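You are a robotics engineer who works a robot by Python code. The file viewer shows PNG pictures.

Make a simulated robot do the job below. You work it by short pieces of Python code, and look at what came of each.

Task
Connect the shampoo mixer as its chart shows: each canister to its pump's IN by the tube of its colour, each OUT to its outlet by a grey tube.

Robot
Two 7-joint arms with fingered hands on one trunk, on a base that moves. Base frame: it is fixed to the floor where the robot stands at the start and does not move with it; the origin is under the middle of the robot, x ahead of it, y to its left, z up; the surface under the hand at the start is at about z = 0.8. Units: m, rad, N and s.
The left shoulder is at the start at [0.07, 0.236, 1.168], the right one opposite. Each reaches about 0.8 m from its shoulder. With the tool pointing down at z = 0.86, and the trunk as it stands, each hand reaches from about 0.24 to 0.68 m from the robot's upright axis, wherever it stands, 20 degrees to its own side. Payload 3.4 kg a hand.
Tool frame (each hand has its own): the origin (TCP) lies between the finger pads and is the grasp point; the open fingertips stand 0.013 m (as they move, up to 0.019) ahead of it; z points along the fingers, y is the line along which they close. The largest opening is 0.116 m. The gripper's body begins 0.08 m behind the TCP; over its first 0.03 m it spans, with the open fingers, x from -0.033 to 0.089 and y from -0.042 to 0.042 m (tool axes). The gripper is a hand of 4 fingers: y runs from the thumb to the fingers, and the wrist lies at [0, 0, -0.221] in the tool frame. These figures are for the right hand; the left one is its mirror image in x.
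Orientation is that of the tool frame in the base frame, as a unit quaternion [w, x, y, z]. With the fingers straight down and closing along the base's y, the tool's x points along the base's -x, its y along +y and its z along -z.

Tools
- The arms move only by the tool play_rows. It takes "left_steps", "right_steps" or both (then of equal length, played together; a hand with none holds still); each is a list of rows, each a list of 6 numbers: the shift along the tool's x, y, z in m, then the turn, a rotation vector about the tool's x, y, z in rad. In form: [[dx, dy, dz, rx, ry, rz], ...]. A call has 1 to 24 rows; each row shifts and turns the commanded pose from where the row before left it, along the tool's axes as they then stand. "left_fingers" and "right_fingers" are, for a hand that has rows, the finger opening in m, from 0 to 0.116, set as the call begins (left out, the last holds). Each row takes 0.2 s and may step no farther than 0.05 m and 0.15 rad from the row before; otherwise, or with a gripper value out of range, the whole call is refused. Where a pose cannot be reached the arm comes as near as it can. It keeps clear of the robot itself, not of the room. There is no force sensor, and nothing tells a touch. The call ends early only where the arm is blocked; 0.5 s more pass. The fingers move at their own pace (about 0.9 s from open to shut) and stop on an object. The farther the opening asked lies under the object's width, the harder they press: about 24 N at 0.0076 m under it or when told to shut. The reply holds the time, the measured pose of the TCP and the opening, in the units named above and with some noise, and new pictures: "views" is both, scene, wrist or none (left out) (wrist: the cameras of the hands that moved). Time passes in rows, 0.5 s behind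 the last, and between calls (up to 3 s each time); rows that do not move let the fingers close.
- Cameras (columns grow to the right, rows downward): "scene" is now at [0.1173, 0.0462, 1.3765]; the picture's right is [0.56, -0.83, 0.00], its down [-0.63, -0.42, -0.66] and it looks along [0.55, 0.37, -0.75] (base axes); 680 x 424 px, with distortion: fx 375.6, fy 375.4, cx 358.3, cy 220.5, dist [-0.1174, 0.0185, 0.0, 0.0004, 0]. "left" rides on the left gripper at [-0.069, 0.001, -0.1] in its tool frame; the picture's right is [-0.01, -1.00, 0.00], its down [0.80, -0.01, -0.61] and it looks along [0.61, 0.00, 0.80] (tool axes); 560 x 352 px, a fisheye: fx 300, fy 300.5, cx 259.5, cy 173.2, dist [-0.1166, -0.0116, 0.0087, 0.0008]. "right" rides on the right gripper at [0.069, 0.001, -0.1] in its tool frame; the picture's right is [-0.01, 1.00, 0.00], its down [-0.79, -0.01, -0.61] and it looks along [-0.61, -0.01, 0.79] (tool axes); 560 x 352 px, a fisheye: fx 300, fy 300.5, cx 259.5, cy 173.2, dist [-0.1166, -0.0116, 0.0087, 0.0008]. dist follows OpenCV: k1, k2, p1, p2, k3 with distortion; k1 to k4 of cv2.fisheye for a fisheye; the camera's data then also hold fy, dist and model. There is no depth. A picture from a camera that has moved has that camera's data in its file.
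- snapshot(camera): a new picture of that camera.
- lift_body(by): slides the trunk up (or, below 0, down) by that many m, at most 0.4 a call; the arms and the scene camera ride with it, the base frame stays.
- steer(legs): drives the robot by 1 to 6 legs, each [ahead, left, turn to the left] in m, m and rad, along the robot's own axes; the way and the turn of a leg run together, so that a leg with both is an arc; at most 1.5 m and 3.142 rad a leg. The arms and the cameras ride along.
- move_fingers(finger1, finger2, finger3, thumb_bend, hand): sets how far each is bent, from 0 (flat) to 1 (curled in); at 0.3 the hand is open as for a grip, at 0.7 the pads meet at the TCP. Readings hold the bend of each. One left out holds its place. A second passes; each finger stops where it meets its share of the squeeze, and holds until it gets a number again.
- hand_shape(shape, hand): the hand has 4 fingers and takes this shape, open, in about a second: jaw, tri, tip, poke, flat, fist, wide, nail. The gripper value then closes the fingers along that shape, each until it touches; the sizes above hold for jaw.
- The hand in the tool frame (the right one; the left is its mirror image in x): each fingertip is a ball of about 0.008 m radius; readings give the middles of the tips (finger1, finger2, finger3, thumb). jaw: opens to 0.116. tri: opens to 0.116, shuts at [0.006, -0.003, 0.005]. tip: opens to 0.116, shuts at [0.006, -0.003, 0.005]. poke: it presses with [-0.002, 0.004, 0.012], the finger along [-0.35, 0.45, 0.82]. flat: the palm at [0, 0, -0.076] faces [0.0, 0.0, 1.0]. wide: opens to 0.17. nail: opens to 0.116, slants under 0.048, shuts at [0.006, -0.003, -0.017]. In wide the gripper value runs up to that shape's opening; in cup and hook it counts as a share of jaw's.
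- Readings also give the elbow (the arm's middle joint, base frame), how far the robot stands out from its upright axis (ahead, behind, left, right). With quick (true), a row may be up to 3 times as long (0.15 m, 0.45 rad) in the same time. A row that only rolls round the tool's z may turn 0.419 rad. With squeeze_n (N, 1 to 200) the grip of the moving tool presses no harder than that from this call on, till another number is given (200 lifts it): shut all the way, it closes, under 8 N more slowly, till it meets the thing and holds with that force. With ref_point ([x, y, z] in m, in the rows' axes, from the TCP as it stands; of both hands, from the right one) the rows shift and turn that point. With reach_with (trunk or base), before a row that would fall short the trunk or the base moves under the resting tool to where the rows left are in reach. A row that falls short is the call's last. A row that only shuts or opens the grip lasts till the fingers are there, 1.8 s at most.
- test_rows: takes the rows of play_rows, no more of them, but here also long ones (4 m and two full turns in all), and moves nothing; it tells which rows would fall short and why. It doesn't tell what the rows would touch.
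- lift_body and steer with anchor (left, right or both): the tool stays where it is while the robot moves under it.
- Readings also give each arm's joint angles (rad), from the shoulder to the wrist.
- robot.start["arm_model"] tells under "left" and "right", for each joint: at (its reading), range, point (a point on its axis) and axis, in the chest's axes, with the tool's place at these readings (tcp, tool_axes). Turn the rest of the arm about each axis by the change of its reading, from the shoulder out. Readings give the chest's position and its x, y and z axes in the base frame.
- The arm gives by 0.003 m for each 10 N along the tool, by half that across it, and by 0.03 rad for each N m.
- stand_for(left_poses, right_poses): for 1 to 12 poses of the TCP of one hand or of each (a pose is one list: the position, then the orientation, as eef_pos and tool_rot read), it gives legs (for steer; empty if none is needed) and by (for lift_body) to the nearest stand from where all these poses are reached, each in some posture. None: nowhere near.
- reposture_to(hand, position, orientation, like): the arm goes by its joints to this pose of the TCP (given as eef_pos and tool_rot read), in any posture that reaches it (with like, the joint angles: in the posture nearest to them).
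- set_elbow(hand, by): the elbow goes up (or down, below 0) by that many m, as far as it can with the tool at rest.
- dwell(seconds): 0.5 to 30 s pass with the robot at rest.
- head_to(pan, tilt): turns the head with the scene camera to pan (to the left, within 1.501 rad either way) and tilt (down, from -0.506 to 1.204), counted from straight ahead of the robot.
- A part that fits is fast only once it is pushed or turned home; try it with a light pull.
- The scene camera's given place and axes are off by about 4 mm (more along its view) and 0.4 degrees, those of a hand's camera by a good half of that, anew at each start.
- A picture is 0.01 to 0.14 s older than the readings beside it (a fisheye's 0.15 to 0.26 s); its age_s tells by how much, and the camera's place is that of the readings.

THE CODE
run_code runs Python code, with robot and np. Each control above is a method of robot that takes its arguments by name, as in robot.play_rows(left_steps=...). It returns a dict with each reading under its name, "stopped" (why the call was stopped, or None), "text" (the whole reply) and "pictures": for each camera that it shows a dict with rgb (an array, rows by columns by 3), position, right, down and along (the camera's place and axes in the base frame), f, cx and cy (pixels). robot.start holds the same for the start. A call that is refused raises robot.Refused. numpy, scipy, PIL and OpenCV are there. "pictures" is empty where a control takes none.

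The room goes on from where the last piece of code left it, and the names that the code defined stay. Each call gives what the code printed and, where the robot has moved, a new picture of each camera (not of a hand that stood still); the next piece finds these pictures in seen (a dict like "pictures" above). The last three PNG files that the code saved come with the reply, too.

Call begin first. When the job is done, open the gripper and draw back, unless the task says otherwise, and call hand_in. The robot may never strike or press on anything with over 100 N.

Request:
begin()

```text
The code runs in /workdir/runs/start0.
time: 0.0
left_eef_pos: [0.2862, 0.3789, 1.2686]
left_tool_rot: [-0.001, 0.0, 1.0, -0.001]
left_gripper_width: 0.116
left_shape: jaw
left_bend: [0.3, 0.3, 0.3, 0.3]
left_fingertips: [[-0.0186, 0.0667, 0.0049], [0.0187, 0.0663, 0.0048], [0.0187, -0.0659, 0.0058], [-0.019, -0.0656, 0.0048]]
left_joint angles: [0.398, 2.257, 0.234, 1.758, -0.731, 2.009, -1.248]
left_elbow: [0.0252, 0.4456, 1.3448]
right_eef_pos: [0.2819, 0.0474, 1.3576]
right_tool_rot: [0.0, 0.0, 1.0, 0.002]
right_gripper_width: 0.1159
right_shape: jaw
right_bend: [0.3, 0.3, 0.3, 0.3]
right_fingertips: [[0.0184, 0.0663, 0.0052], [-0.0191, 0.0655, 0.0053], [-0.019, -0.0661, 0.0051], [0.0198, -0.0657, 0.0051]]
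right_joint angles: [2.847, -0.08, -1.892, 0.942, 2.861, -2.009, -0.454]
right_elbow: [0.156, -0.1868, 1.4261]
trunk travel left (down, up): [-0.675, 0.265]
robot x, y, heading: [-0.0011, -0.0022, 0.002]
stands out: [0.382, 0.263, 0.519, 0.291]
chest position: [0.001, 0.0023, 1.1678]
chest axes: [[1.0, 0.0, -0.0012], [0.0, 1.0, -0.0016], [0.0012, 0.0016, 1.0]]
head pan, tilt: [0.59, 0.85]
at 0 s; pictures: scene, right, left
```

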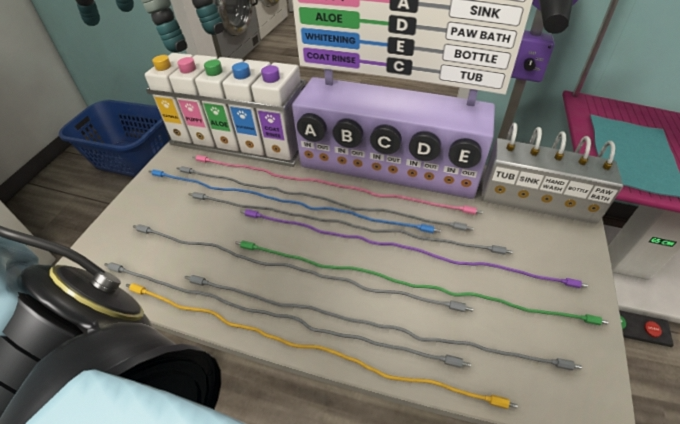

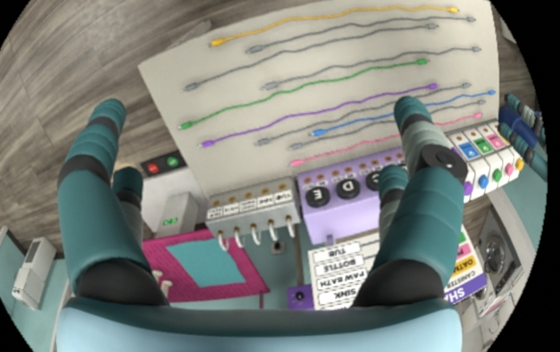

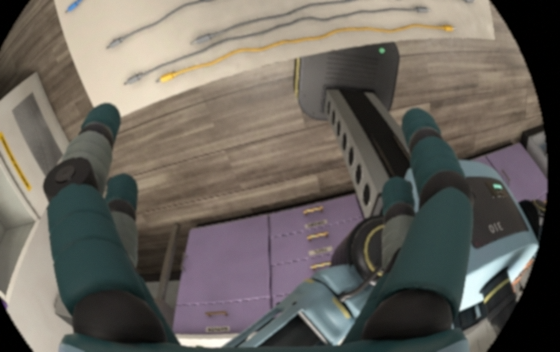

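```python
import numpy as np, cv2, json
from PIL import Image
print(robot.start.keys())
for k,v in robot.start['pictures'].items():
    print(k,{a:(b if a!='rgb' else b.shape) for a,b in v.items()})
print(robot.start['arm_model'])
print(robot.start['text'])
print([m for m in dir(robot) if not m.startswith('_')])
im=robot.start['pictures']['scene']['rgb']
Image.fromarray(im).resize((1360*1,848),Image.LANCZOS).save('s.png')
```

```text
dict_keys(['stopped', 'text', 'time', 'left_eef_pos', 'left_tool_rot', 'left_gripper_width', 'left_shape', 'left_bend', 'left_fingertips', 'left_joint angles', 'left_elbow', 'right_eef_pos', 'right_tool_rot', 'right_gripper_width', 'right_shape', 'right_bend', 'right_fingertips', 'right_joint angles', 'right_elbow', 'trunk travel left (down, up)', 'robot x, y, heading', 'stands out', 'chest position', 'chest axes', 'head pan, tilt', 'pictures', 'arm_model'])
scene {'position': array([0.1173, 0.0462, 1.3765]), 'right': array([ 5.565e-01, -8.309e-01,  6.000e-04]), 'down': array([-0.6254, -0.4194, -0.658 ]), 'along': array([ 0.5469,  0.3657, -0.7531]), 'f': 375.6, 'cx': 358.3, 'cy': 220.5, 'fy': 375.4, 'dist': array([-0.1174,  0.0185,  0.    ,  0.0004,  0.    ]), 'model': 'radial', 'age_s': 0.028, 'rgb': (424, 680, 3)}
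right {'position': array([0.2112, 0.0489, 1.4577]), 'right': array([7.7e-03, 1.0e+00, 7.0e-04]), 'down': array([ 0.7948, -0.0066,  0.6069]), 'along': array([ 0.6069, -0.0041, -0.7948]), 'f': 300.0, 'cx': 259.5, 'cy': 173.2, 'fy': 300.5, 'dist': array([-0.1166, -0.0116,  0.0087,  0.0008]), 'model': 'fisheye', 'age_s': 0.238, 'rgb': (352, 560, 3)}
left {'position': array([0.3558, 0.3809, 1.3687]), 'right': array([ 7.9e-03, -1.0e+00, -1.0e-04]), 'down': array([-0.7938, -0.0064,  0.6082]), 'along': array([-0.6082, -0.0047, -0.7938]), 'f': 300.0, 'cx': 259.5, 'cy': 173.2, 'fy': 300.5, 'dist': array([-0.1166, -0.0116,  0.0087,  0.0008]), 'model': 'fisheye', 'age_s': 0.228, 'rgb': (352, 560, 3)}
{'left': {'at': [0.39759, 2.25671, 0.2344, 1.75685, -0.73147, 2.00975, -1.24774], 'range': [[-1.15192, 2.96706], [-0.40143, 2.56563], [-2.56563, 2.56563], [0.03491, 2.51327], [-2.86234, 2.86234], [-2.00713, 2.00713], [-3.00197, 3.00197]], 'point': [[0.0686, 0.1673, 0.0004], [0.0686, 0.2342, 0.0005], [0.0484, 0.2977, 0.0485], [0.025, 0.4414, 0.1761], [0.1058, 0.4344, 0.2368], [0.2828, 0.3749, 0.3246], [0.2829, 0.375, 0.2696]], 'axis': [[0.0, -1.0, -0.0016], [0.9215, -0.0006, 0.3883], [0.2459, -0.7729, -0.5849], [0.5063, 0.617, -0.6025], [-0.8578, 0.2884, -0.4255], [0.3175, 0.9482, 0.0026], [-0.0014, -0.0023, 1.0]], 'slides': [False, False, False, False, False, False, False], 'tcp': [0.2831, 0.3754, 0.1032], 'tool_axes': [[-1.0, 0.0, -0.0014], [0.0, 1.0, 0.0023], [0.0014, 0.0023, -1.0]]}, 'right': {'at': [2.84733, -0.08063, -1.89211, 0.94283, 2.86007, -2.00905, -0.45413], 'range': [[-1.15192, 2.96706], [-0.40143, 2.56563], [-2.56563, 2.56563], [0.03491, 2.51327], [-2.86234, 2.86234], [-2.00713, 2.00713], [-3.00197, 3.00197]], 'point': [[0.0686, -0.171, -0.0001], [0.0686, -0.2379, -0.0002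], [0.0922, -0.2314, 0.0781], [0.1554, -0.1892, 0.2562], [0.1958, -0.1244, 0.3227], [0.2775, 0.0432, 0.4112], [0.2776, 0.0434, 0.3562]], 'axis': [[0.0, -1.0, -0.0016], [0.9574, 0.0005, -0.2888], [0.2879, 0.0791, 0.9544], [-0.9158, 0.3143, 0.2502], [0.3959, 0.812, 0.4289], [0.8987, -0.4386, 0.0008], [0.0029, 0.0042, -1.0]], 'slides': [False, False, False, False, False, False, False], 'tcp': [0.2781, 0.0441, 0.1898], 'tool_axes': [[-1.0, 0.0, -0.0029], [-0.0001, 1.0, 0.0042], [0.0029, 0.0042, -1.0]]}}
time: 0.0
left_eef_pos: [0.2862, 0.3789, 1.2686]
left_tool_rot: [-0.001, 0.0, 1.0, -0.001]
left_gripper_width: 0.116
left_shape: jaw
left_bend: [0.3, 0.3, 0.3, 0.3]
left_fingertips: [[-0.0186, 0.0667, 0.0049], [0.0187, 0.0663, 0.0048], [0.0187, -0.0659, 0.0058], [-0.019, -0.0656, 0.0048]]
left_joint angles: [0.398, 2.257, 0.234, 1.758, -0.731, 2.009, -1.248]
left_elbow: [0.0252, 0.4456, 1.3448]
right_eef_pos: [0.2819, 0.0474, 1.3576]
right_tool_rot: [0.0, 0.0, 1.0, 0.002]
right_gripper_width: 0.1159
right_shape: jaw
right_bend: [0.3, 0.3, 0.3, 0.3]
right_fingertips: [[0.0184, 0.0663, 0.0052], [-0.0191, 0.0655, 0.0053], [-0.019, -0.0661, 0.0051], [0.0198, -0.0657, 0.0051]]
right_joint angles: [2.847, -0.08, -1.892, 0.942, 2.861, -2.009, -0.454]
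right_elbow: [0.156, -0.1868, 1.4261]
trunk travel left (down, up): [-0.675, 0.265]
robot x, y, heading: [-0.0011, -0.0022, 0.002]
stands out: [0.382, 0.263, 0.519, 0.291]
chest position: [0.001, 0.0023, 1.1678]
chest axes: [[1.0, 0.0, -0.0012], [0.0, 1.0, -0.0016], [0.0012, 0.0016, 1.0]]
head pan, tilt: [0.59, 0.85]
['Refused', 'start']
at 0 s; pictures: s.png
```

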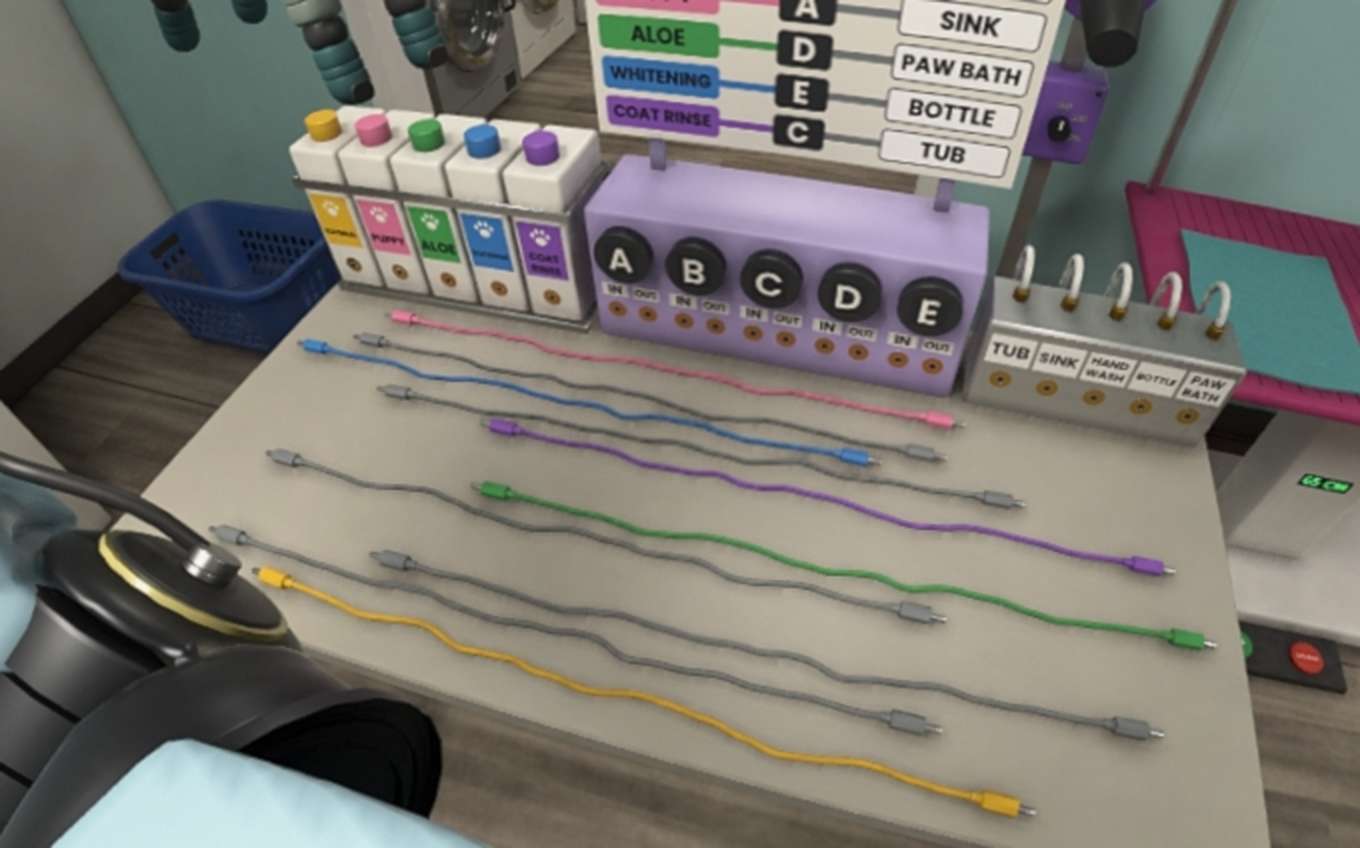

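```python
from scipy.spatial.transform import Rotation as Rot
from scipy.optimize import least_squares
def camR(p):
    R=np.array([p['right'],p['down'],p['along']],float).T
    u,s,vt=np.linalg.svd(R); return u@vt
def K(p): return np.array([[p['f'],0,p['cx']],[0,p.get('fy',p['f']),p['cy']],[0,0,1.]])
def ray(p,uv):
    uv=np.array(uv,float).reshape(-1,1,2)
    if p['model']=='fisheye':
        n=cv2.fisheye.undistortPoints(uv,K(p),np.array(p['dist'],float)[:4])
    else:
        n=cv2.undistortPointsIter(uv,K(p),np.array(p['dist'],float),None,None,(3,100,1e-9)) if hasattr(cv2,'undistortPointsIter') else cv2.undistortPoints(uv,K(p),np.array(p['dist'],float))
    n=n.reshape(-1,2); d=np.c_[n,np.ones(len(n))]@camR(p).T
    return d/np.linalg.norm(d,axis=1,keepdims=True)
def proj(p,X):
    X=np.array(X,float).reshape(-1,3); c=(X-p['position'])@camR(p)
    if p['model']=='fisheye':
        r=np.hypot(c[:,0],c[:,1])+1e-12; th=np.arctan2(r,c[:,2]); k=p['dist']
        td=th*(1+k[0]*th**2+k[1]*th**4+k[2]*th**6+k[3]*th**8)
        x=c[:,0]/r*td; y=c[:,1]/r*td
    else:
        x=c[:,0]/c[:,2]; y=c[:,1]/c[:,2]; k=p['dist']; r2=x*x+y*y
        f=1+k[0]*r2+k[1]*r2**2+k[4]*r2**3
        x,y=x*f+2*k[2]*x*y+k[3]*(r2+2*x*x), y*f+k[2]*(r2+2*y*y)+2*k[3]*x*y
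    return np.c_[x*p['f']+p['cx'],y*p['fy']+p['cy']]
def onz(p,uv,z):
    d=ray(p,uv); t=(z-p['position'][2])/d[:,2]; return p['position']+d*t[:,None]
def onplane(p,uv,P0,n):
    d=ray(p,uv); t=((np.array(P0)-p['position'])@n)/(d@n); return p['position']+d*t[:,None]
def tri(obs):
    A=np.zeros((3,3));b=np.zeros(3)
    for p,uv in obs:
        d=ray(p,uv)[0]; M=np.eye(3)-np.outer(d,d); A+=M; b+=M@p['position']
    X=np.linalg.solve(A,b)
    return X,[np.round(proj(p,X)[0]-uv,1) for p,uv in obs]
def show(p,name,box=None,s=2,pts=None,grid=0):
    im=p['rgb'] if isinstance(p,dict) else p
    if box is None: box=(0,0,im.shape[1],im.shape[0])
    x0,y0,x1,y1=[int(v) for v in box]
    a=np.array(Image.fromarray(im).crop((x0,y0,x1,y1)).resize((int((x1-x0)*s),int((y1-y0)*s)),Image.LANCZOS))
    if grid:
        for x in range((x0//grid+1)*grid,x1,grid):
            X=int((x-x0+.5)*s); cv2.line(a,(X,0),(X,8),(255,255,0),1); cv2.putText(a,str(x),(X-12,20),0,0.4,(255,255,0),1)
        for y in range((y0//grid+1)*grid,y1,grid):
            Y=int((y-y0+.5)*s); cv2.line(a,(0,Y),(8,Y),(255,255,0),1); cv2.putText(a,str(y),(10,Y+4),0,0.4,(255,255,0),1)
    if pts is not None:
        for u,v in np.array(pts).reshape(-1,2):
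            cv2.drawMarker(a,(int((u-x0+.5)*s),int((v-y0+.5)*s)),(255,0,0),cv2.MARKER_CROSS,9,1)
    if name: Image.fromarray(a).save(name)
    return a
np.set_printoptions(precision=4,suppress=True,linewidth=160)
P0=robot.start['pictures']
r=robot.head_to(pan=0.55,tilt=0.45)
print(r['text'])
P1=r['pictures']['scene']
show(P1,'s.png')
```

```text
time: 1.3
left_eef_pos: [0.2858, 0.3791, 1.2688]
left_tool_rot: [-0.001, 0.0, 1.0, -0.001]
left_gripper_width: 0.116
left_shape: jaw
left_bend: [0.3, 0.3, 0.3, 0.3]
left_fingertips: [[-0.0186, 0.0667, 0.0049], [0.0187, 0.0663, 0.0048], [0.0187, -0.0659, 0.0058], [-0.019, -0.0656, 0.0048]]
left_joint angles: [0.398, 2.257, 0.234, 1.756, -0.731, 2.012, -1.248]
left_elbow: [0.0252, 0.4456, 1.3448]
right_eef_pos: [0.2816, 0.0477, 1.3573]
right_tool_rot: [0.0, 0.0, 1.0, 0.001]
right_gripper_width: 0.1159
right_shape: jaw
right_bend: [0.3, 0.3, 0.3, 0.3]
right_fingertips: [[0.0184, 0.0663, 0.0052], [-0.0191, 0.0655, 0.0053], [-0.019, -0.0661, 0.0051], [0.0198, -0.0657, 0.0051]]
right_joint angles: [2.847, -0.082, -1.892, 0.942, 2.861, -2.009, -0.454]
right_elbow: [0.1572, -0.191, 1.4247]
trunk travel left (down, up): [-0.675, 0.265]
robot x, y, heading: [-0.0011, -0.0022, 0.002]
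stands out: [0.381, 0.263, 0.519, 0.291]
chest position: [0.001, 0.0024, 1.1678]
chest axes: [[1.0, 0.0, -0.0012], [0.0, 1.0, -0.0016], [0.0012, 0.0016, 1.0]]
head pan, tilt: [0.55, 0.45]
at 1 s; pictures: scene, s.png
```

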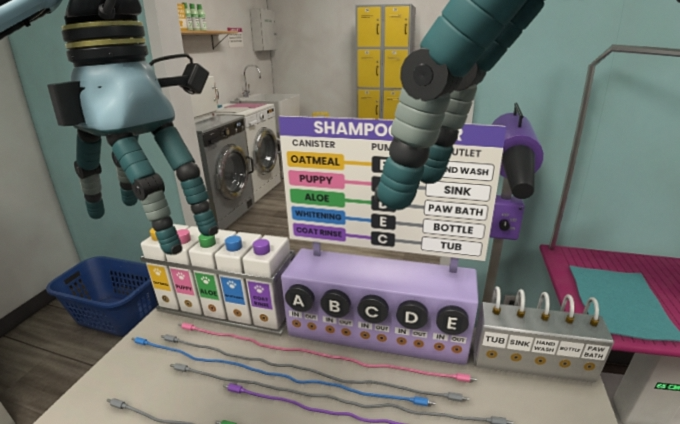

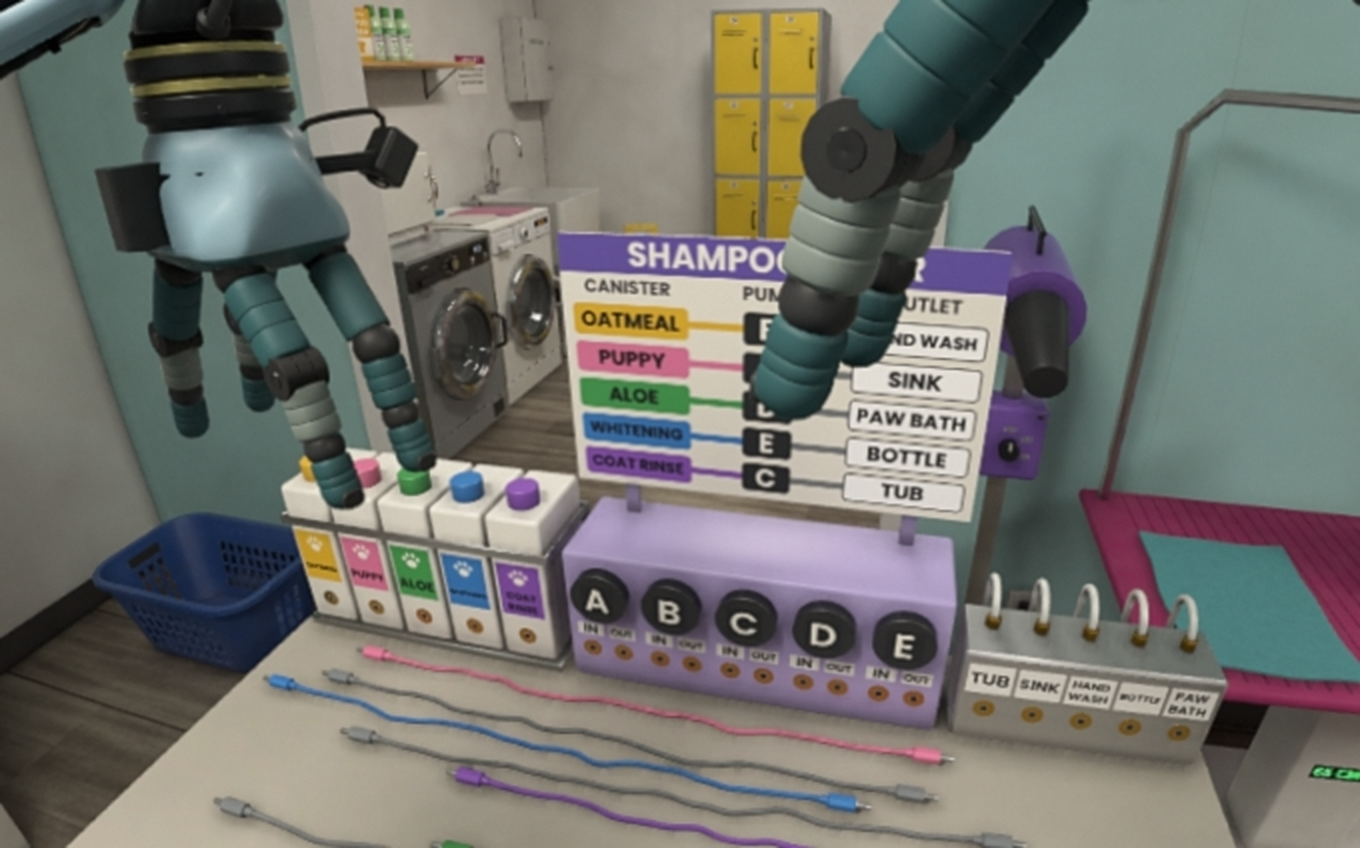

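```python
S=P0['scene'];Rr=P0['right'];Ll=P0['left']
pts={'tab_backL':(170,144),'tab_left':(58,259),'tab_backR':(605,223),'tab_R':(634,420),'tab_front':(150,326),'tab_front2':(400,410),
'canL':(171,143),'canR':(293,165),'pumpL':(302,168),'pumpR':(475,198),'outL':(485,201),'outR':(598,221),
'pinkL':(202,159),'pinkR':(469,210),'g1L':(185,170),'g1R':(461,226),'blueL':(157,173),'blueR':(427,228),'g2L':(198,196),'g2R':(499,249),
'purL':(252,213),'purR':(573,283),'grnL':(247,245),'grnR':(593,319),'g3L':(142,229),'g3R':(458,306),'g4L':(197,280),'g4R':(566,364),'g5L':(115,267),'g5R':(455,361),'yelL':(137,289),'yelR':(499,402)}
for k,v in pts.items(): print(k,onz(S,v,0.8)[0])
show(Rr,'r.png',s=2.5,grid=40); show(Ll,'l.png',s=2.5,grid=40)
```

```text
tab_backL [0.483  0.8779 0.8   ]
tab_left [0.1127 0.7721 0.8   ]
tab_backR [ 0.8236 -0.1155  0.8   ]
tab_R [ 0.4363 -0.236   0.8   ]
tab_front [0.1407 0.4878 0.8   ]
tab_front2 [0.267  0.0735 0.8   ]
canL [0.4872 0.8792 0.8   ]
canR [0.5947 0.5508 0.8   ]
pumpL [0.5981 0.526  0.8   ]
pumpR [0.7316 0.1513 0.8   ]
outL [0.7355 0.1295 0.8   ]
outR [ 0.8205 -0.1007  0.8   ]
pinkL [0.4891 0.7551 0.8   ]
pinkR [0.6907 0.1485 0.8   ]
g1L [0.4387 0.7585 0.8   ]
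g1R [0.6398 0.1448 0.8   ]
blueL [0.3933 0.8097 0.8   ]
blueR [0.5963 0.2003 0.8   ]
g2L [0.3982 0.6611 0.8   ]
g2R [0.6271 0.0582 0.8   ]
purL [0.4293 0.5228 0.8   ]
purR [ 0.6294 -0.0887  0.8   ]
grnL [0.3625 0.471  0.8   ]
grnR [ 0.5741 -0.1386  0.8   ]
g3L [0.2658 0.6869 0.8   ]
g3R [0.4691 0.075  0.8   ]
g4L [0.2513 0.4909 0.8   ]
g4R [ 0.4679 -0.1175  0.8   ]
g5L [0.1752 0.6501 0.8   ]
g5R [0.3775 0.038  0.8   ]
yelL [0.1719 0.57   0.8   ]
yelR [ 0.3554 -0.0452  0.8   ]
at 1 s; pictures: r.png, l.png
```

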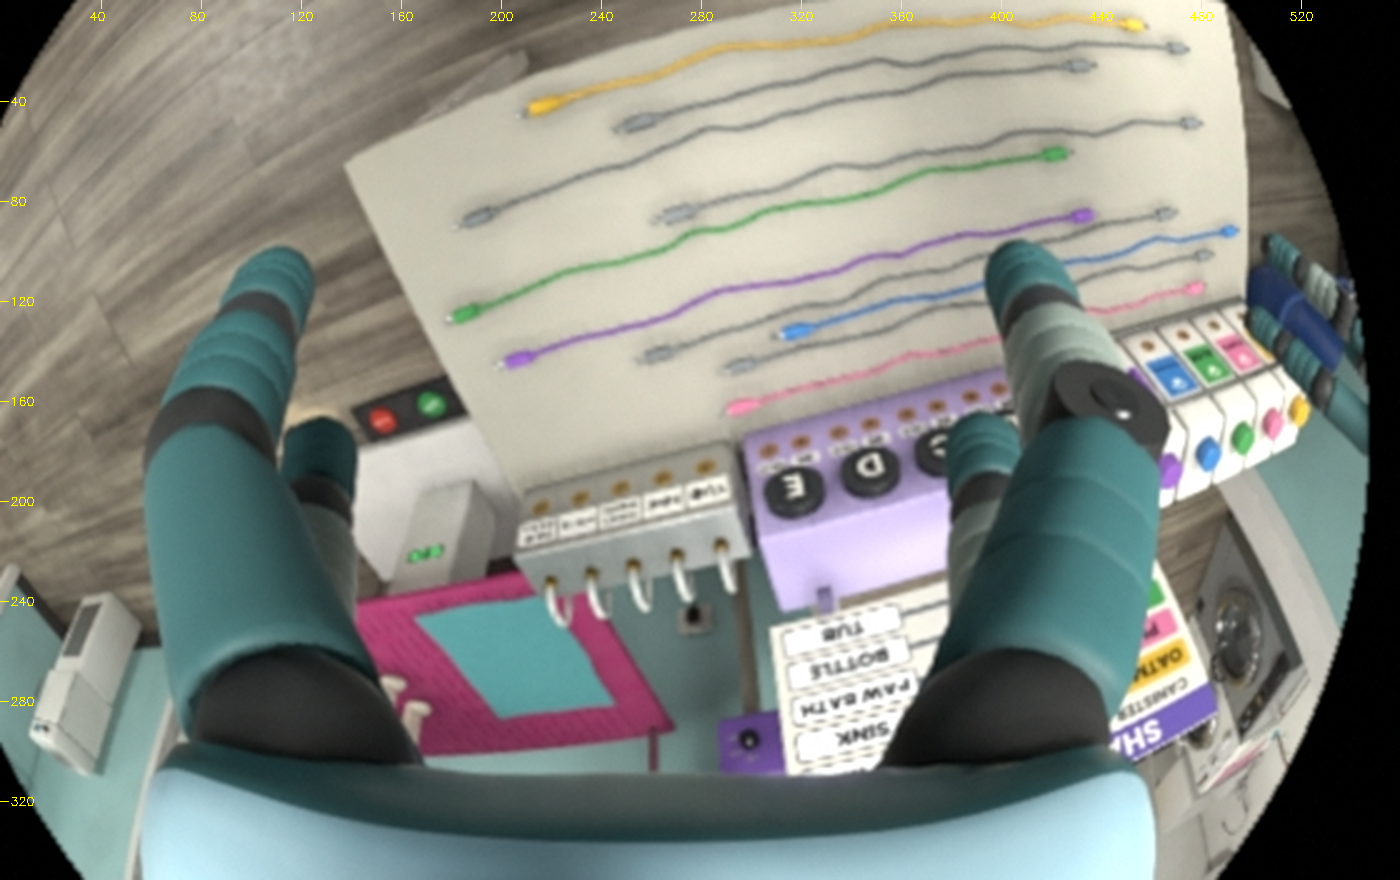

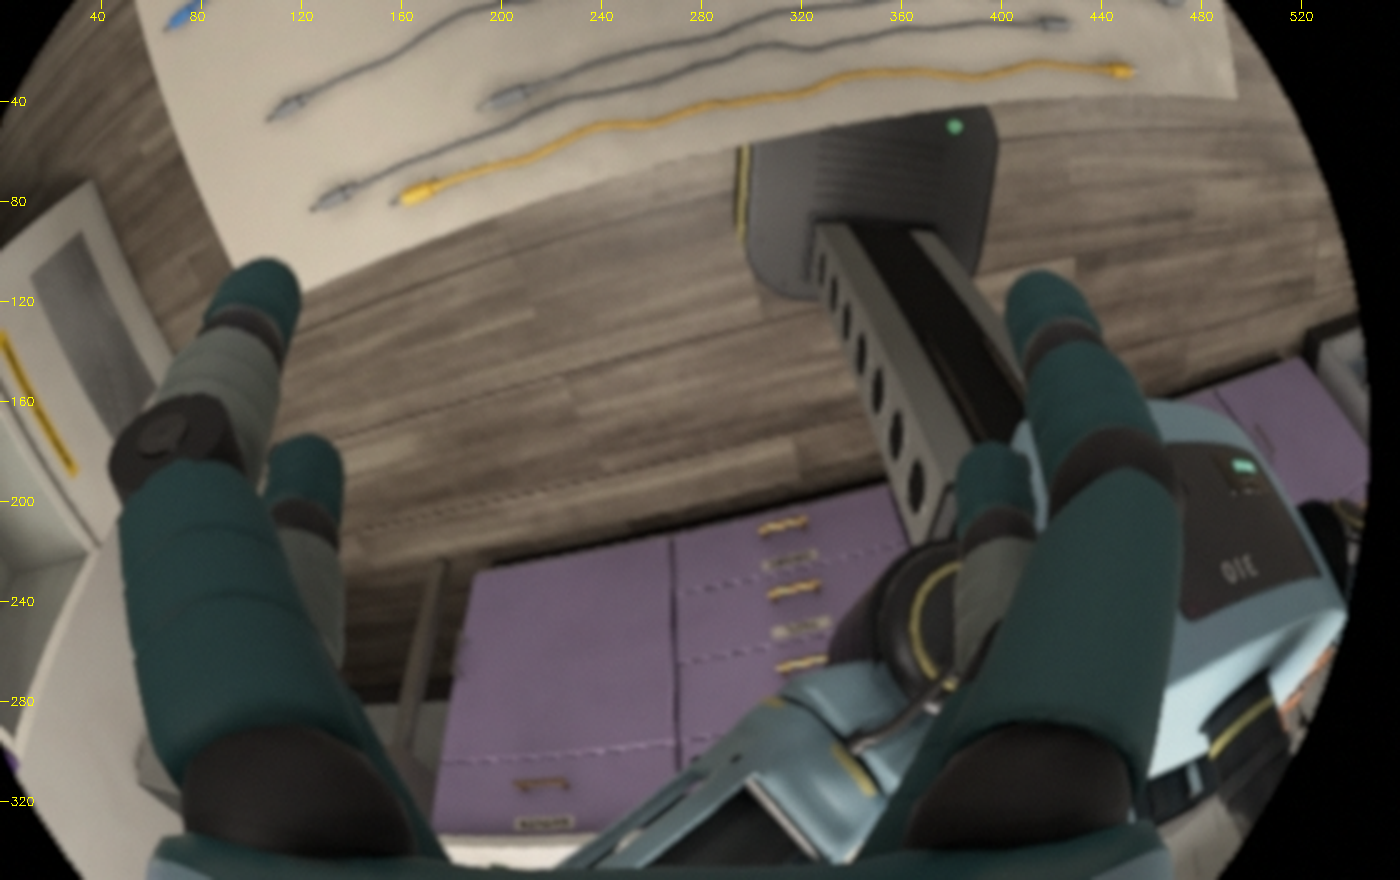

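```python
TH=0.33
RT=Rot.from_euler('z',TH).as_matrix()   # table axes in base frame
def toT(X): return np.array(X,float)@RT
def toB(X): return np.array(X,float)@RT.T
def q2R(q): return Rot.from_quat([q[1],q[2],q[3],q[0]]).as_matrix()
def R2q(R):
    q=Rot.from_matrix(R).as_quat(); return [float(q[3]),float(q[0]),float(q[1]),float(q[2])]
ST={'r':r}
def upd(r):
    if 'right_eef_pos' in r: ST['r']=r
    if r.get('stopped'): print('STOPPED:',r['stopped'])
    return r
def pose(h,r=None):
    r=r or ST['r']; return toT(r[h+'_eef_pos']), RT.T@q2R(r[h+'_tool_rot'])
def picT(p):
    q=dict(p)
    for k in ('position','right','down','along'): q[k]=toT(p[k])
    return q
def snap(c):
    r=robot.snapshot(camera=c); upd(r); return picT(r['pictures'][c])
r=upd(robot.steer(legs=[[0,0,TH]]))
print(r['text'])
r=upd(robot.head_to(pan=0.2,tilt=0.85))
r=robot.snapshot(camera='scene'); print(r.keys()); print(r['text'])
```

```text
time: 2.9
left_eef_pos: [0.1438, 0.4532, 1.2709]
left_tool_rot: [0.0, -0.169, 0.986, -0.002]
left_gripper_width: 0.116
left_shape: jaw
left_bend: [0.3, 0.3, 0.3, 0.3]
left_fingertips: [[-0.0186, 0.0667, 0.0049], [0.0187, 0.0663, 0.0048], [0.0187, -0.0659, 0.0058], [-0.019, -0.0656, 0.0048]]
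left_joint angles: [0.398, 2.257, 0.234, 1.756, -0.73, 2.011, -1.248]
left_elbow: [-0.1227, 0.4257, 1.3439]
right_eef_pos: [0.2497, 0.1398, 1.3567]
right_tool_rot: [-0.001, -0.169, 0.986, 0.0]
right_gripper_width: 0.1159
right_shape: jaw
right_bend: [0.3, 0.3, 0.3, 0.3]
right_fingertips: [[0.0184, 0.0663, 0.0052], [-0.0191, 0.0655, 0.0053], [-0.019, -0.0661, 0.0051], [0.0198, -0.0657, 0.0051]]
right_joint angles: [2.847, -0.082, -1.892, 0.939, 2.859, -2.012, -0.454]
right_elbow: [0.2076, -0.125, 1.4247]
trunk travel left (down, up): [-0.675, 0.265]
robot x, y, heading: [-0.0011, 0.0025, 0.338]
stands out: [0.382, 0.263, 0.518, 0.292]
chest position: [0.0009, 0.0024, 1.1678]
chest axes: [[0.9424, 0.3345, -0.0016], [-0.3345, 0.9424, -0.0011], [0.0011, 0.0016, 1.0]]
head pan, tilt: [0.55, 0.45]
dict_keys(['stopped', 'text', 'taken', 'pictures'])
taken
at 4 s; pictures: scene, right, left
```

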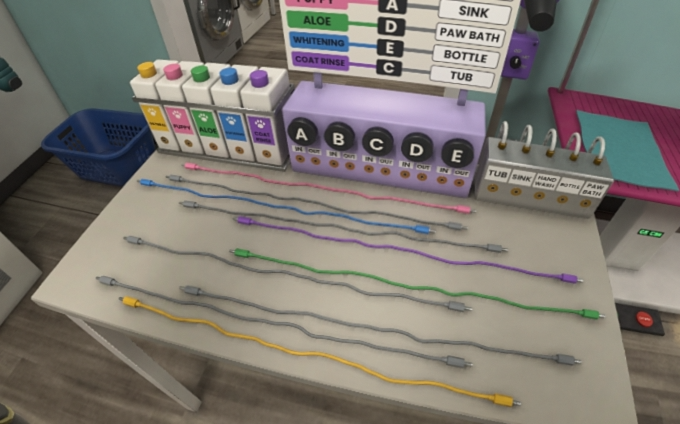

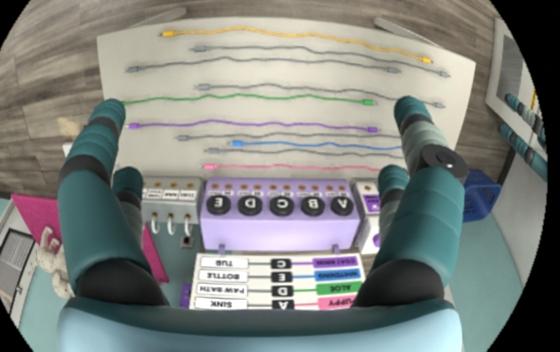

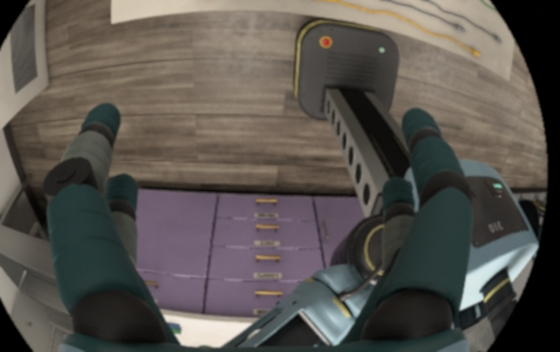

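```python
AM=robot.start['arm_model']
def fk(h,q,full=False):
    m=AM[h]; R=np.eye(3); t=np.zeros(3); pts=[]; axs=[]
    for i in range(7):
        a=np.array(m['axis'][i]); a=a/np.linalg.norm(a); p=np.array(m['point'][i])
        pts.append(R@p+t); axs.append(R@a)
        Ri=Rot.from_rotvec(a*(q[i]-m['at'][i])).as_matrix(); ti=p-Ri@p
        t=R@ti+t; R=R@Ri
    P=R@np.array(m['tcp'])+t; Q=R@np.array(m['tool_axes']).T
    return (P,Q,np.array(pts),np.array(axs)) if full else (P,Q)
for h in ('left','right'):
    P,Q,pts,axs=fk(h,np.zeros(7),True); print(h,P,'\n',Q,'\n',pts,'\n',axs)
shp={}
for s in ('tip','tri','nail'):
    r=upd(robot.hand_shape(shape=s,hand='right')); print(s,'open',r['right_fingertips'],r['right_bend'],r['right_gripper_width'])
    for w in (0.04,0.012):
        r=upd(robot.play_rows(right_steps=[[0]*6],right_fingers=w,views='both')); print(s,w,r['right_fingertips'],r['right_bend'],r['right_gripper_width'])
    shp[s]=r['pictures']
a=np.vstack([np.hstack([shp[s]['right']['rgb'] for s in ('tip','tri')]),np.hstack([shp['nail']['right']['rgb']]*2)])
Image.fromarray(a).save('a.png')
```

```text
left [ 0.0695  0.2355 -0.798 ] 
 [[-0.0001  1.      0.0012]
 [ 1.      0.0001  0.0015]
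 [ 0.0015  0.0012 -1.    ]] 
 [[ 0.0686  0.1673  0.0004]
 [ 0.0686  0.2342  0.0005]
 [ 0.0687  0.2343 -0.0816]
 [ 0.0976  0.2347 -0.273 ]
 [ 0.069   0.2348 -0.3702]
 [ 0.0693  0.2351 -0.5766]
 [ 0.0693  0.2352 -0.6316]] 
 [[ 0.     -1.     -0.0016]
 [ 1.      0.      0.0012]
 [-0.0013 -0.0016  1.    ]
 [-0.     -1.     -0.0016]
 [-0.0012 -0.0016  1.    ]
 [ 0.0001 -1.     -0.0016]
 [-0.0012 -0.0015  1.    ]]
right [ 0.0695 -0.2364 -0.7987] 
 [[ 0.0002  1.      0.0012]
 [ 1.     -0.0001  0.0018]
 [ 0.0018  0.0012 -1.    ]] 
 [[ 0.0686 -0.171  -0.0001]
 [ 0.0686 -0.2379 -0.0002]
 [ 0.0687 -0.2378 -0.0823]
 [ 0.0976 -0.2374 -0.2737]
 [ 0.0691 -0.2372 -0.3709]
 [ 0.0693 -0.2369 -0.5773]
 [ 0.0693 -0.2367 -0.6323]] 
 [[ 0.     -1.     -0.0016]
 [-1.      0.     -0.0013]
 [ 0.0012  0.0017 -1.    ]
 [-0.0001 -1.     -0.0017]
 [ 0.0012  0.0017 -1.    ]
 [-0.0001 -1.     -0.0017]
 [ 0.0012  0.0018 -1.    ]]
tip open [[0.0184, 0.0663, 0.0052], [-0.0191, 0.0655, 0.0053], [-0.019, -0.0661, 0.0051], [0.0198, -0.0657, 0.0051]] [0.3, 0.3, 0.3, 0.3] 0.1159
tip 0.04 [[0.0198, 0.0282, 0.0057], [-0.0188, 0.0285, 0.0056], [-0.0191, -0.0283, 0.0055], [0.0193, -0.0273, 0.0049]] [0.56, 0.56, 0.56, 0.57] 0.0384
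tip 0.012 [[0.0184, 0.0132, 0.0055], [-0.0192, 0.0127, 0.0048], [-0.019, -0.0127, 0.0046], [0.0188, -0.0135, 0.0061]] [0.67, 0.67, 0.67, 0.66] 0.0104
tri open [[0.0187, 0.064, 0.0045], [-0.0191, 0.0637, 0.0056], [-0.0192, -0.0644, 0.0042], [0.0191, -0.0657, 0.0046]] [0.31, 0.31, 0.31, 0.3] 0.1145
tri 0.04 [[0.0194, 0.0277, 0.0036], [-0.019, 0.0274, 0.004], [-0.0191, -0.0282, 0.0039], [0.0188, -0.0276, 0.0039]] [0.56, 0.56, 0.56, 0.56] 0.0408
tri 0.012 [[0.0193, 0.0137, 0.005], [-0.0196, 0.0138, 0.0047], [-0.0197, -0.0125, 0.0051], [0.0193, -0.0136, 0.0048]] [0.66, 0.66, 0.66, 0.66] 0.0109
nail open [[0.0192, 0.0634, 0.005], [-0.0191, 0.0641, 0.005], [-0.0192, -0.0647, 0.005], [0.0188, -0.0647, 0.0051]] [0.32, 0.31, 0.31, 0.31] 0.1142
nail 0.04 [[0.0191, 0.0262, -0.0163], [-0.0193, 0.0264, -0.0153], [-0.0191, -0.0253, -0.0159], [0.0186, -0.0261, -0.0158]] [0.61, 0.6, 0.6, 0.48] 0.0401
nail 0.012 [[0.0183, 0.0141, -0.0178], [-0.0195, 0.0142, -0.0183], [-0.0187, -0.0138, -0.0178], [0.0187, -0.0134, -0.0175]] [0.72, 0.72, 0.72, 0.48] 0.0119
at 18 s; pictures: scene, right, a.png
```

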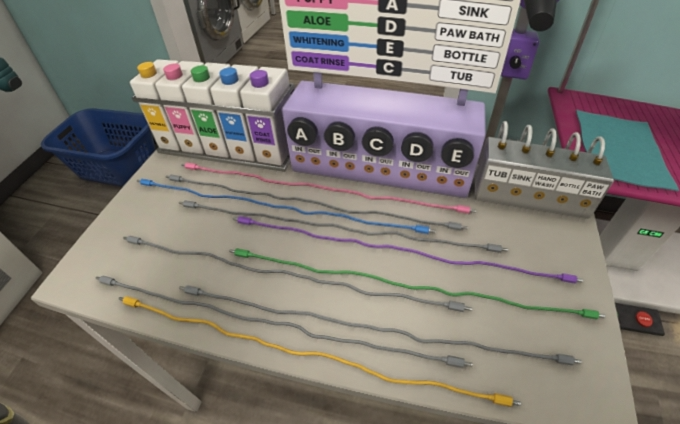

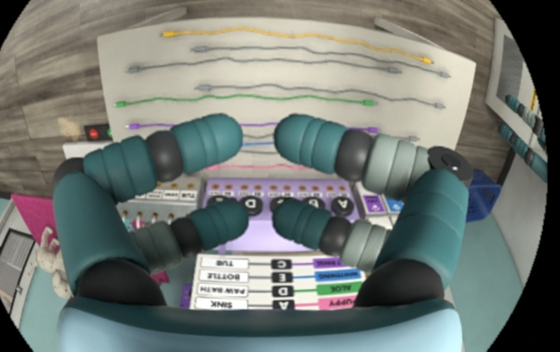

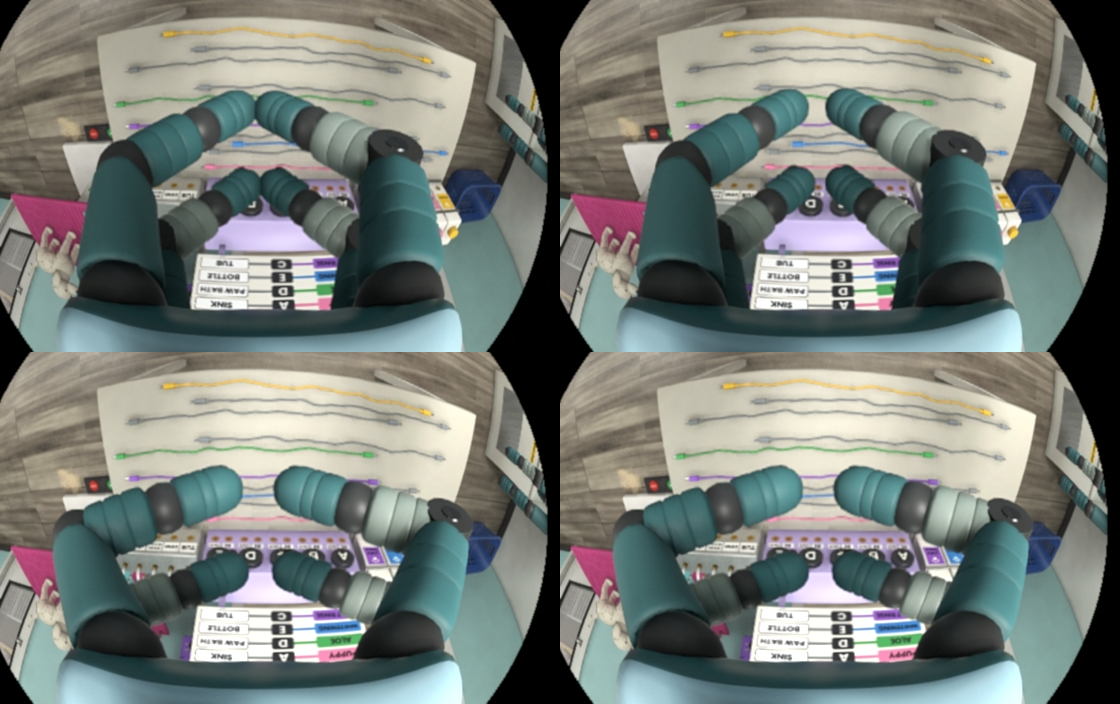

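```python
def chest(r=None):
    r=r or ST['r']; C=np.array(r['chest axes']).T; u,s,vt=np.linalg.svd(C); return toT(r['chest position']), RT.T@(u@vt)
def ik(h,P,R,q0,ch=None,w=0.003):
    c,C=ch or chest(); Pc=C.T@(np.array(P)-c); Rc=C.T@R
    rg=np.array(AM[h]['range']); q0=np.clip(np.array(q0,float),rg[:,0]+.03,rg[:,1]-.03)
    def f(q):
        p,Q=fk(h,q); return np.r_[p-Pc,0.3*Rot.from_matrix(Q@Rc.T).as_rotvec(),w*(q-q0)]
    s=least_squares(f,q0,bounds=(rg[:,0]+.02,rg[:,1]-.02))
    e=np.linalg.norm(s.fun[:6]); el=c+C@fk(h,s.x,True)[2][3]
    return s.x,e,el
def ori(h,yaw,tilt,camfront=False):
    # yaw: heading of plug direction in table frame; tilt: lean of fingers toward it (deg)
    a=np.radians(tilt); y=np.radians(yaw); d=np.array([np.cos(y),np.sin(y),0]); up=np.array([0,0,1.])
    z=np.sin(a)*d-np.cos(a)*up; f=np.cos(a)*d+np.sin(a)*up
    cam=f if camfront else -f
    x=cam if h=='right' else -cam
    return np.array([x,np.cross(z,x),z]).T
def rows_to(P0,R0,P1,R1,step=0.03,rstep=0.12,n=None):
    rv=Rot.from_matrix(R0.T@R1).as_rotvec(); dp=np.array(P1)-P0
    n=n or max(1,int(np.ceil(max(np.linalg.norm(dp)/step,np.linalg.norm(rv)/rstep))))
    rows=[];R=R0.copy()
    for i in range(n):
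        rows.append([float(v) for v in np.r_[R.T@dp/n,rv/n]]); R=R@Rot.from_rotvec(rv/n).as_matrix()
    return rows
r=upd(robot.hand_shape(shape='jaw',hand='right'))
print(pose('right'),pose('left'),chest())
for P,R in [((0.42,-0.1,1.1),ori('right',0,20)),((0.62,-0.1,0.9),ori('right',0,40)),((0.70,-0.1,0.84),ori('right',0,30))]:
    print(ik('right',P,R,[0.5,0.8,0,1.5,0,-1,0]))
```

```text
(array([0.281 , 0.0507, 1.3575]), array([[-1.    , -0.0095,  0.    ],
       [-0.0095,  1.    ,  0.    ],
       [ 0.    ,  0.    , -1.    ]])) (array([0.2812, 0.3822, 1.2684]), array([[-1.    , -0.0095, -0.0006],
       [-0.0095,  0.9999, -0.0039],
       [ 0.0007, -0.0039, -1.    ]])) (array([0.0017, 0.0015, 1.1691]), array([[ 0.9999, -0.0108,  0.0012],
       [ 0.0108,  0.9999,  0.0016],
       [-0.0012, -0.0016,  1.    ]]))
(array([ 1.5128,  0.6121, -1.0357,  2.1174,  1.4219, -1.9871, -0.1764]), np.float64(0.0001405104403268478), array([ 0.3128, -0.37  ,  1.1699]))
(array([ 0.7159,  0.3129, -0.7617,  1.6279,  0.2346, -1.4301, -0.8137]), np.float64(4.3371883122897946e-05), array([ 0.264 , -0.2989,  0.9818]))
(array([ 0.9317, -0.0142, -0.5541,  0.8308,  0.2085, -1.1998, -1.1177]), np.float64(0.00014200901413140036), array([ 0.3065, -0.2141,  1.0257]))
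at 19 s; pictures: scene, right
```

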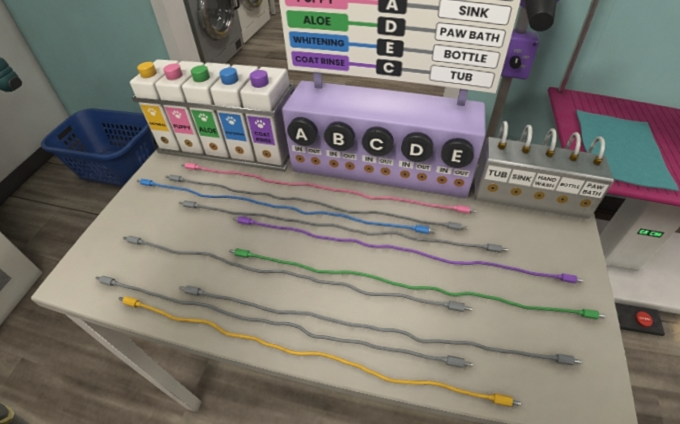

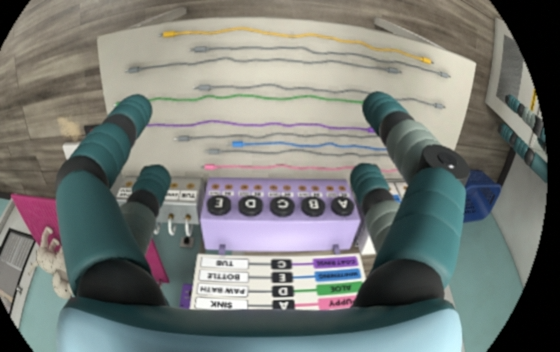

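```python
def repost(h,P,R,like=None):
    kw=dict(hand=h,position=[float(v) for v in toB(P)],orientation=R2q(RT@R))
    if like is not None: kw['like']=[float(v) for v in like]
    return upd(robot.reposture_to(**kw))
def stat(h):
    r=ST['r']; P,R=pose(h); print(h,'P',P,'z',R[:,2],'x',R[:,0],'w',r[h+'_gripper_width'],'q',r[h+'_joint angles'],'t',r['time'])
P=np.array([0.47,-0.1,1.05]);R=ori('right',0,20)
q,e,el=ik('right',P,R,[0.5,0.8,-0.8,1.5,0.3,-1.4,-0.8]); print(q,e,el)
r=repost('right',P,R,q); stat('right'); print(r['text'])
```

```text
[ 1.2618  0.5421 -0.9542  2.0036  1.1274 -1.9871 -0.37  ] 0.00010025283258177772 [ 0.3139 -0.3541  1.11  ]
right P [ 0.4702 -0.1004  1.0499] z [ 0.3452 -0.0018 -0.9385] x [-0.9385  0.0011 -0.3452] w 0.116 q [1.457, 0.641, -1.157, 2.014, 1.279, -1.834, -0.3] t 21.3
time: 21.3
left_eef_pos: [0.1423, 0.4525, 1.2684]
left_tool_rot: [0.0, -0.169, 0.986, -0.002]
left_gripper_width: 0.116
left_shape: jaw
left_bend: [0.3, 0.3, 0.3, 0.3]
left_fingertips: [[-0.0186, 0.0667, 0.0049], [0.0187, 0.0663, 0.0048], [0.0187, -0.0659, 0.0058], [-0.019, -0.0656, 0.0048]]
left_joint angles: [0.401, 2.255, 0.232, 1.754, -0.731, 2.014, -1.25]
left_elbow: [-0.1226, 0.4259, 1.3408]
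right_eef_pos: [0.4774, 0.0574, 1.0499]
right_tool_rot: [0.173, -0.161, 0.971, 0.028]
right_gripper_width: 0.116
right_shape: jaw
right_bend: [0.3, 0.29, 0.29, 0.26]
right_fingertips: [[0.0185, 0.0662, 0.0052], [-0.0187, 0.0666, 0.0045], [-0.0201, -0.0665, 0.0052], [0.018, -0.066, 0.0057]]
right_joint angles: [1.457, 0.641, -1.157, 2.014, 1.279, -1.834, -0.3]
right_elbow: [0.4106, -0.2531, 1.1518]
trunk travel left (down, up): [-0.675, 0.265]
robot x, y, heading: [-0.0012, 0.0025, 0.338]
stands out: [0.499, 0.263, 0.518, 0.447]
chest position: [0.0016, 0.0021, 1.167]
chest axes: [[0.9425, 0.3342, -0.0018], [-0.3342, 0.9425, -0.0009], [0.0014, 0.0014, 1.0]]
head pan, tilt: [0.202, 0.85]
at 21 s; pictures: scene, right
```

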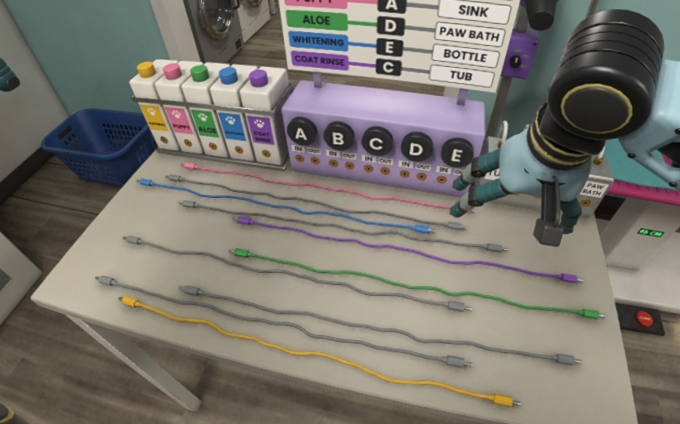

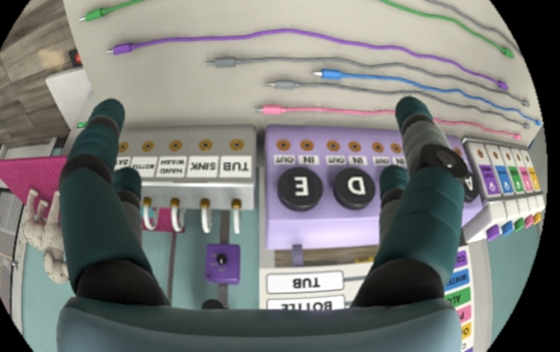

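```python
def play(h,rows,fingers=None,views=None,**kw):
    r=None
    for i in range(0,len(rows),24):
        a={h+'_steps':rows[i:i+24]}
        if fingers is not None and i==0: a[h+'_fingers']=float(fingers)
        if views and i+24>=len(rows): a['views']=views
        r=upd(robot.play_rows(**a,**kw))
        if r.get('stopped'): break
    return r
def goto(h,P,R=None,step=0.03,rstep=0.12,fingers=None,**kw):
    P0,R0=pose(h); R=R0 if R is None else R
    r=play(h,rows_to(P0,R0,np.array(P,float),R,step,rstep),fingers,**kw)
    P1,R1=pose(h); e=np.linalg.norm(P1-P); ea=np.linalg.norm(Rot.from_matrix(R1.T@R).as_rotvec())
    if e>0.003 or ea>0.03: print('goto error',P1-P,ea,r['text'][:300])
    return r
def look(h,wait=0.0):
    if wait: upd(robot.dwell(seconds=wait))
    return snap(h)
V={}
V['a']=look('right',0.5)
goto('right',(0.58,-0.09,0.92),ori('right',0,10)); stat('right'); V['b']=look('right',0.5)
goto('right',(0.62,-0.02,0.88),ori('right',0,30)); stat('right'); V['c']=look('right',0.5)
for k in 'abc': show(V[k],k+'.png',s=2.5,grid=40)
```

```text
right P [ 0.5801 -0.0887  0.9199] z [ 0.1701  0.0024 -0.9854] x [-0.9854 -0.0047 -0.1701] w 0.116 q [1.335, 0.389, -1.318, 1.321, 1.183, -1.56, -0.679] t 24.4
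right P [ 0.6194 -0.02    0.8802] z [ 0.4972 -0.0052 -0.8676] x [-0.8676  0.0021 -0.4972] w 0.116 q [1.264, 0.246, -1.445, 1.307, 0.799, -1.3, -0.435] t 26.1
at 27 s; pictures: scene, right, a.png, b.png, c.png
```

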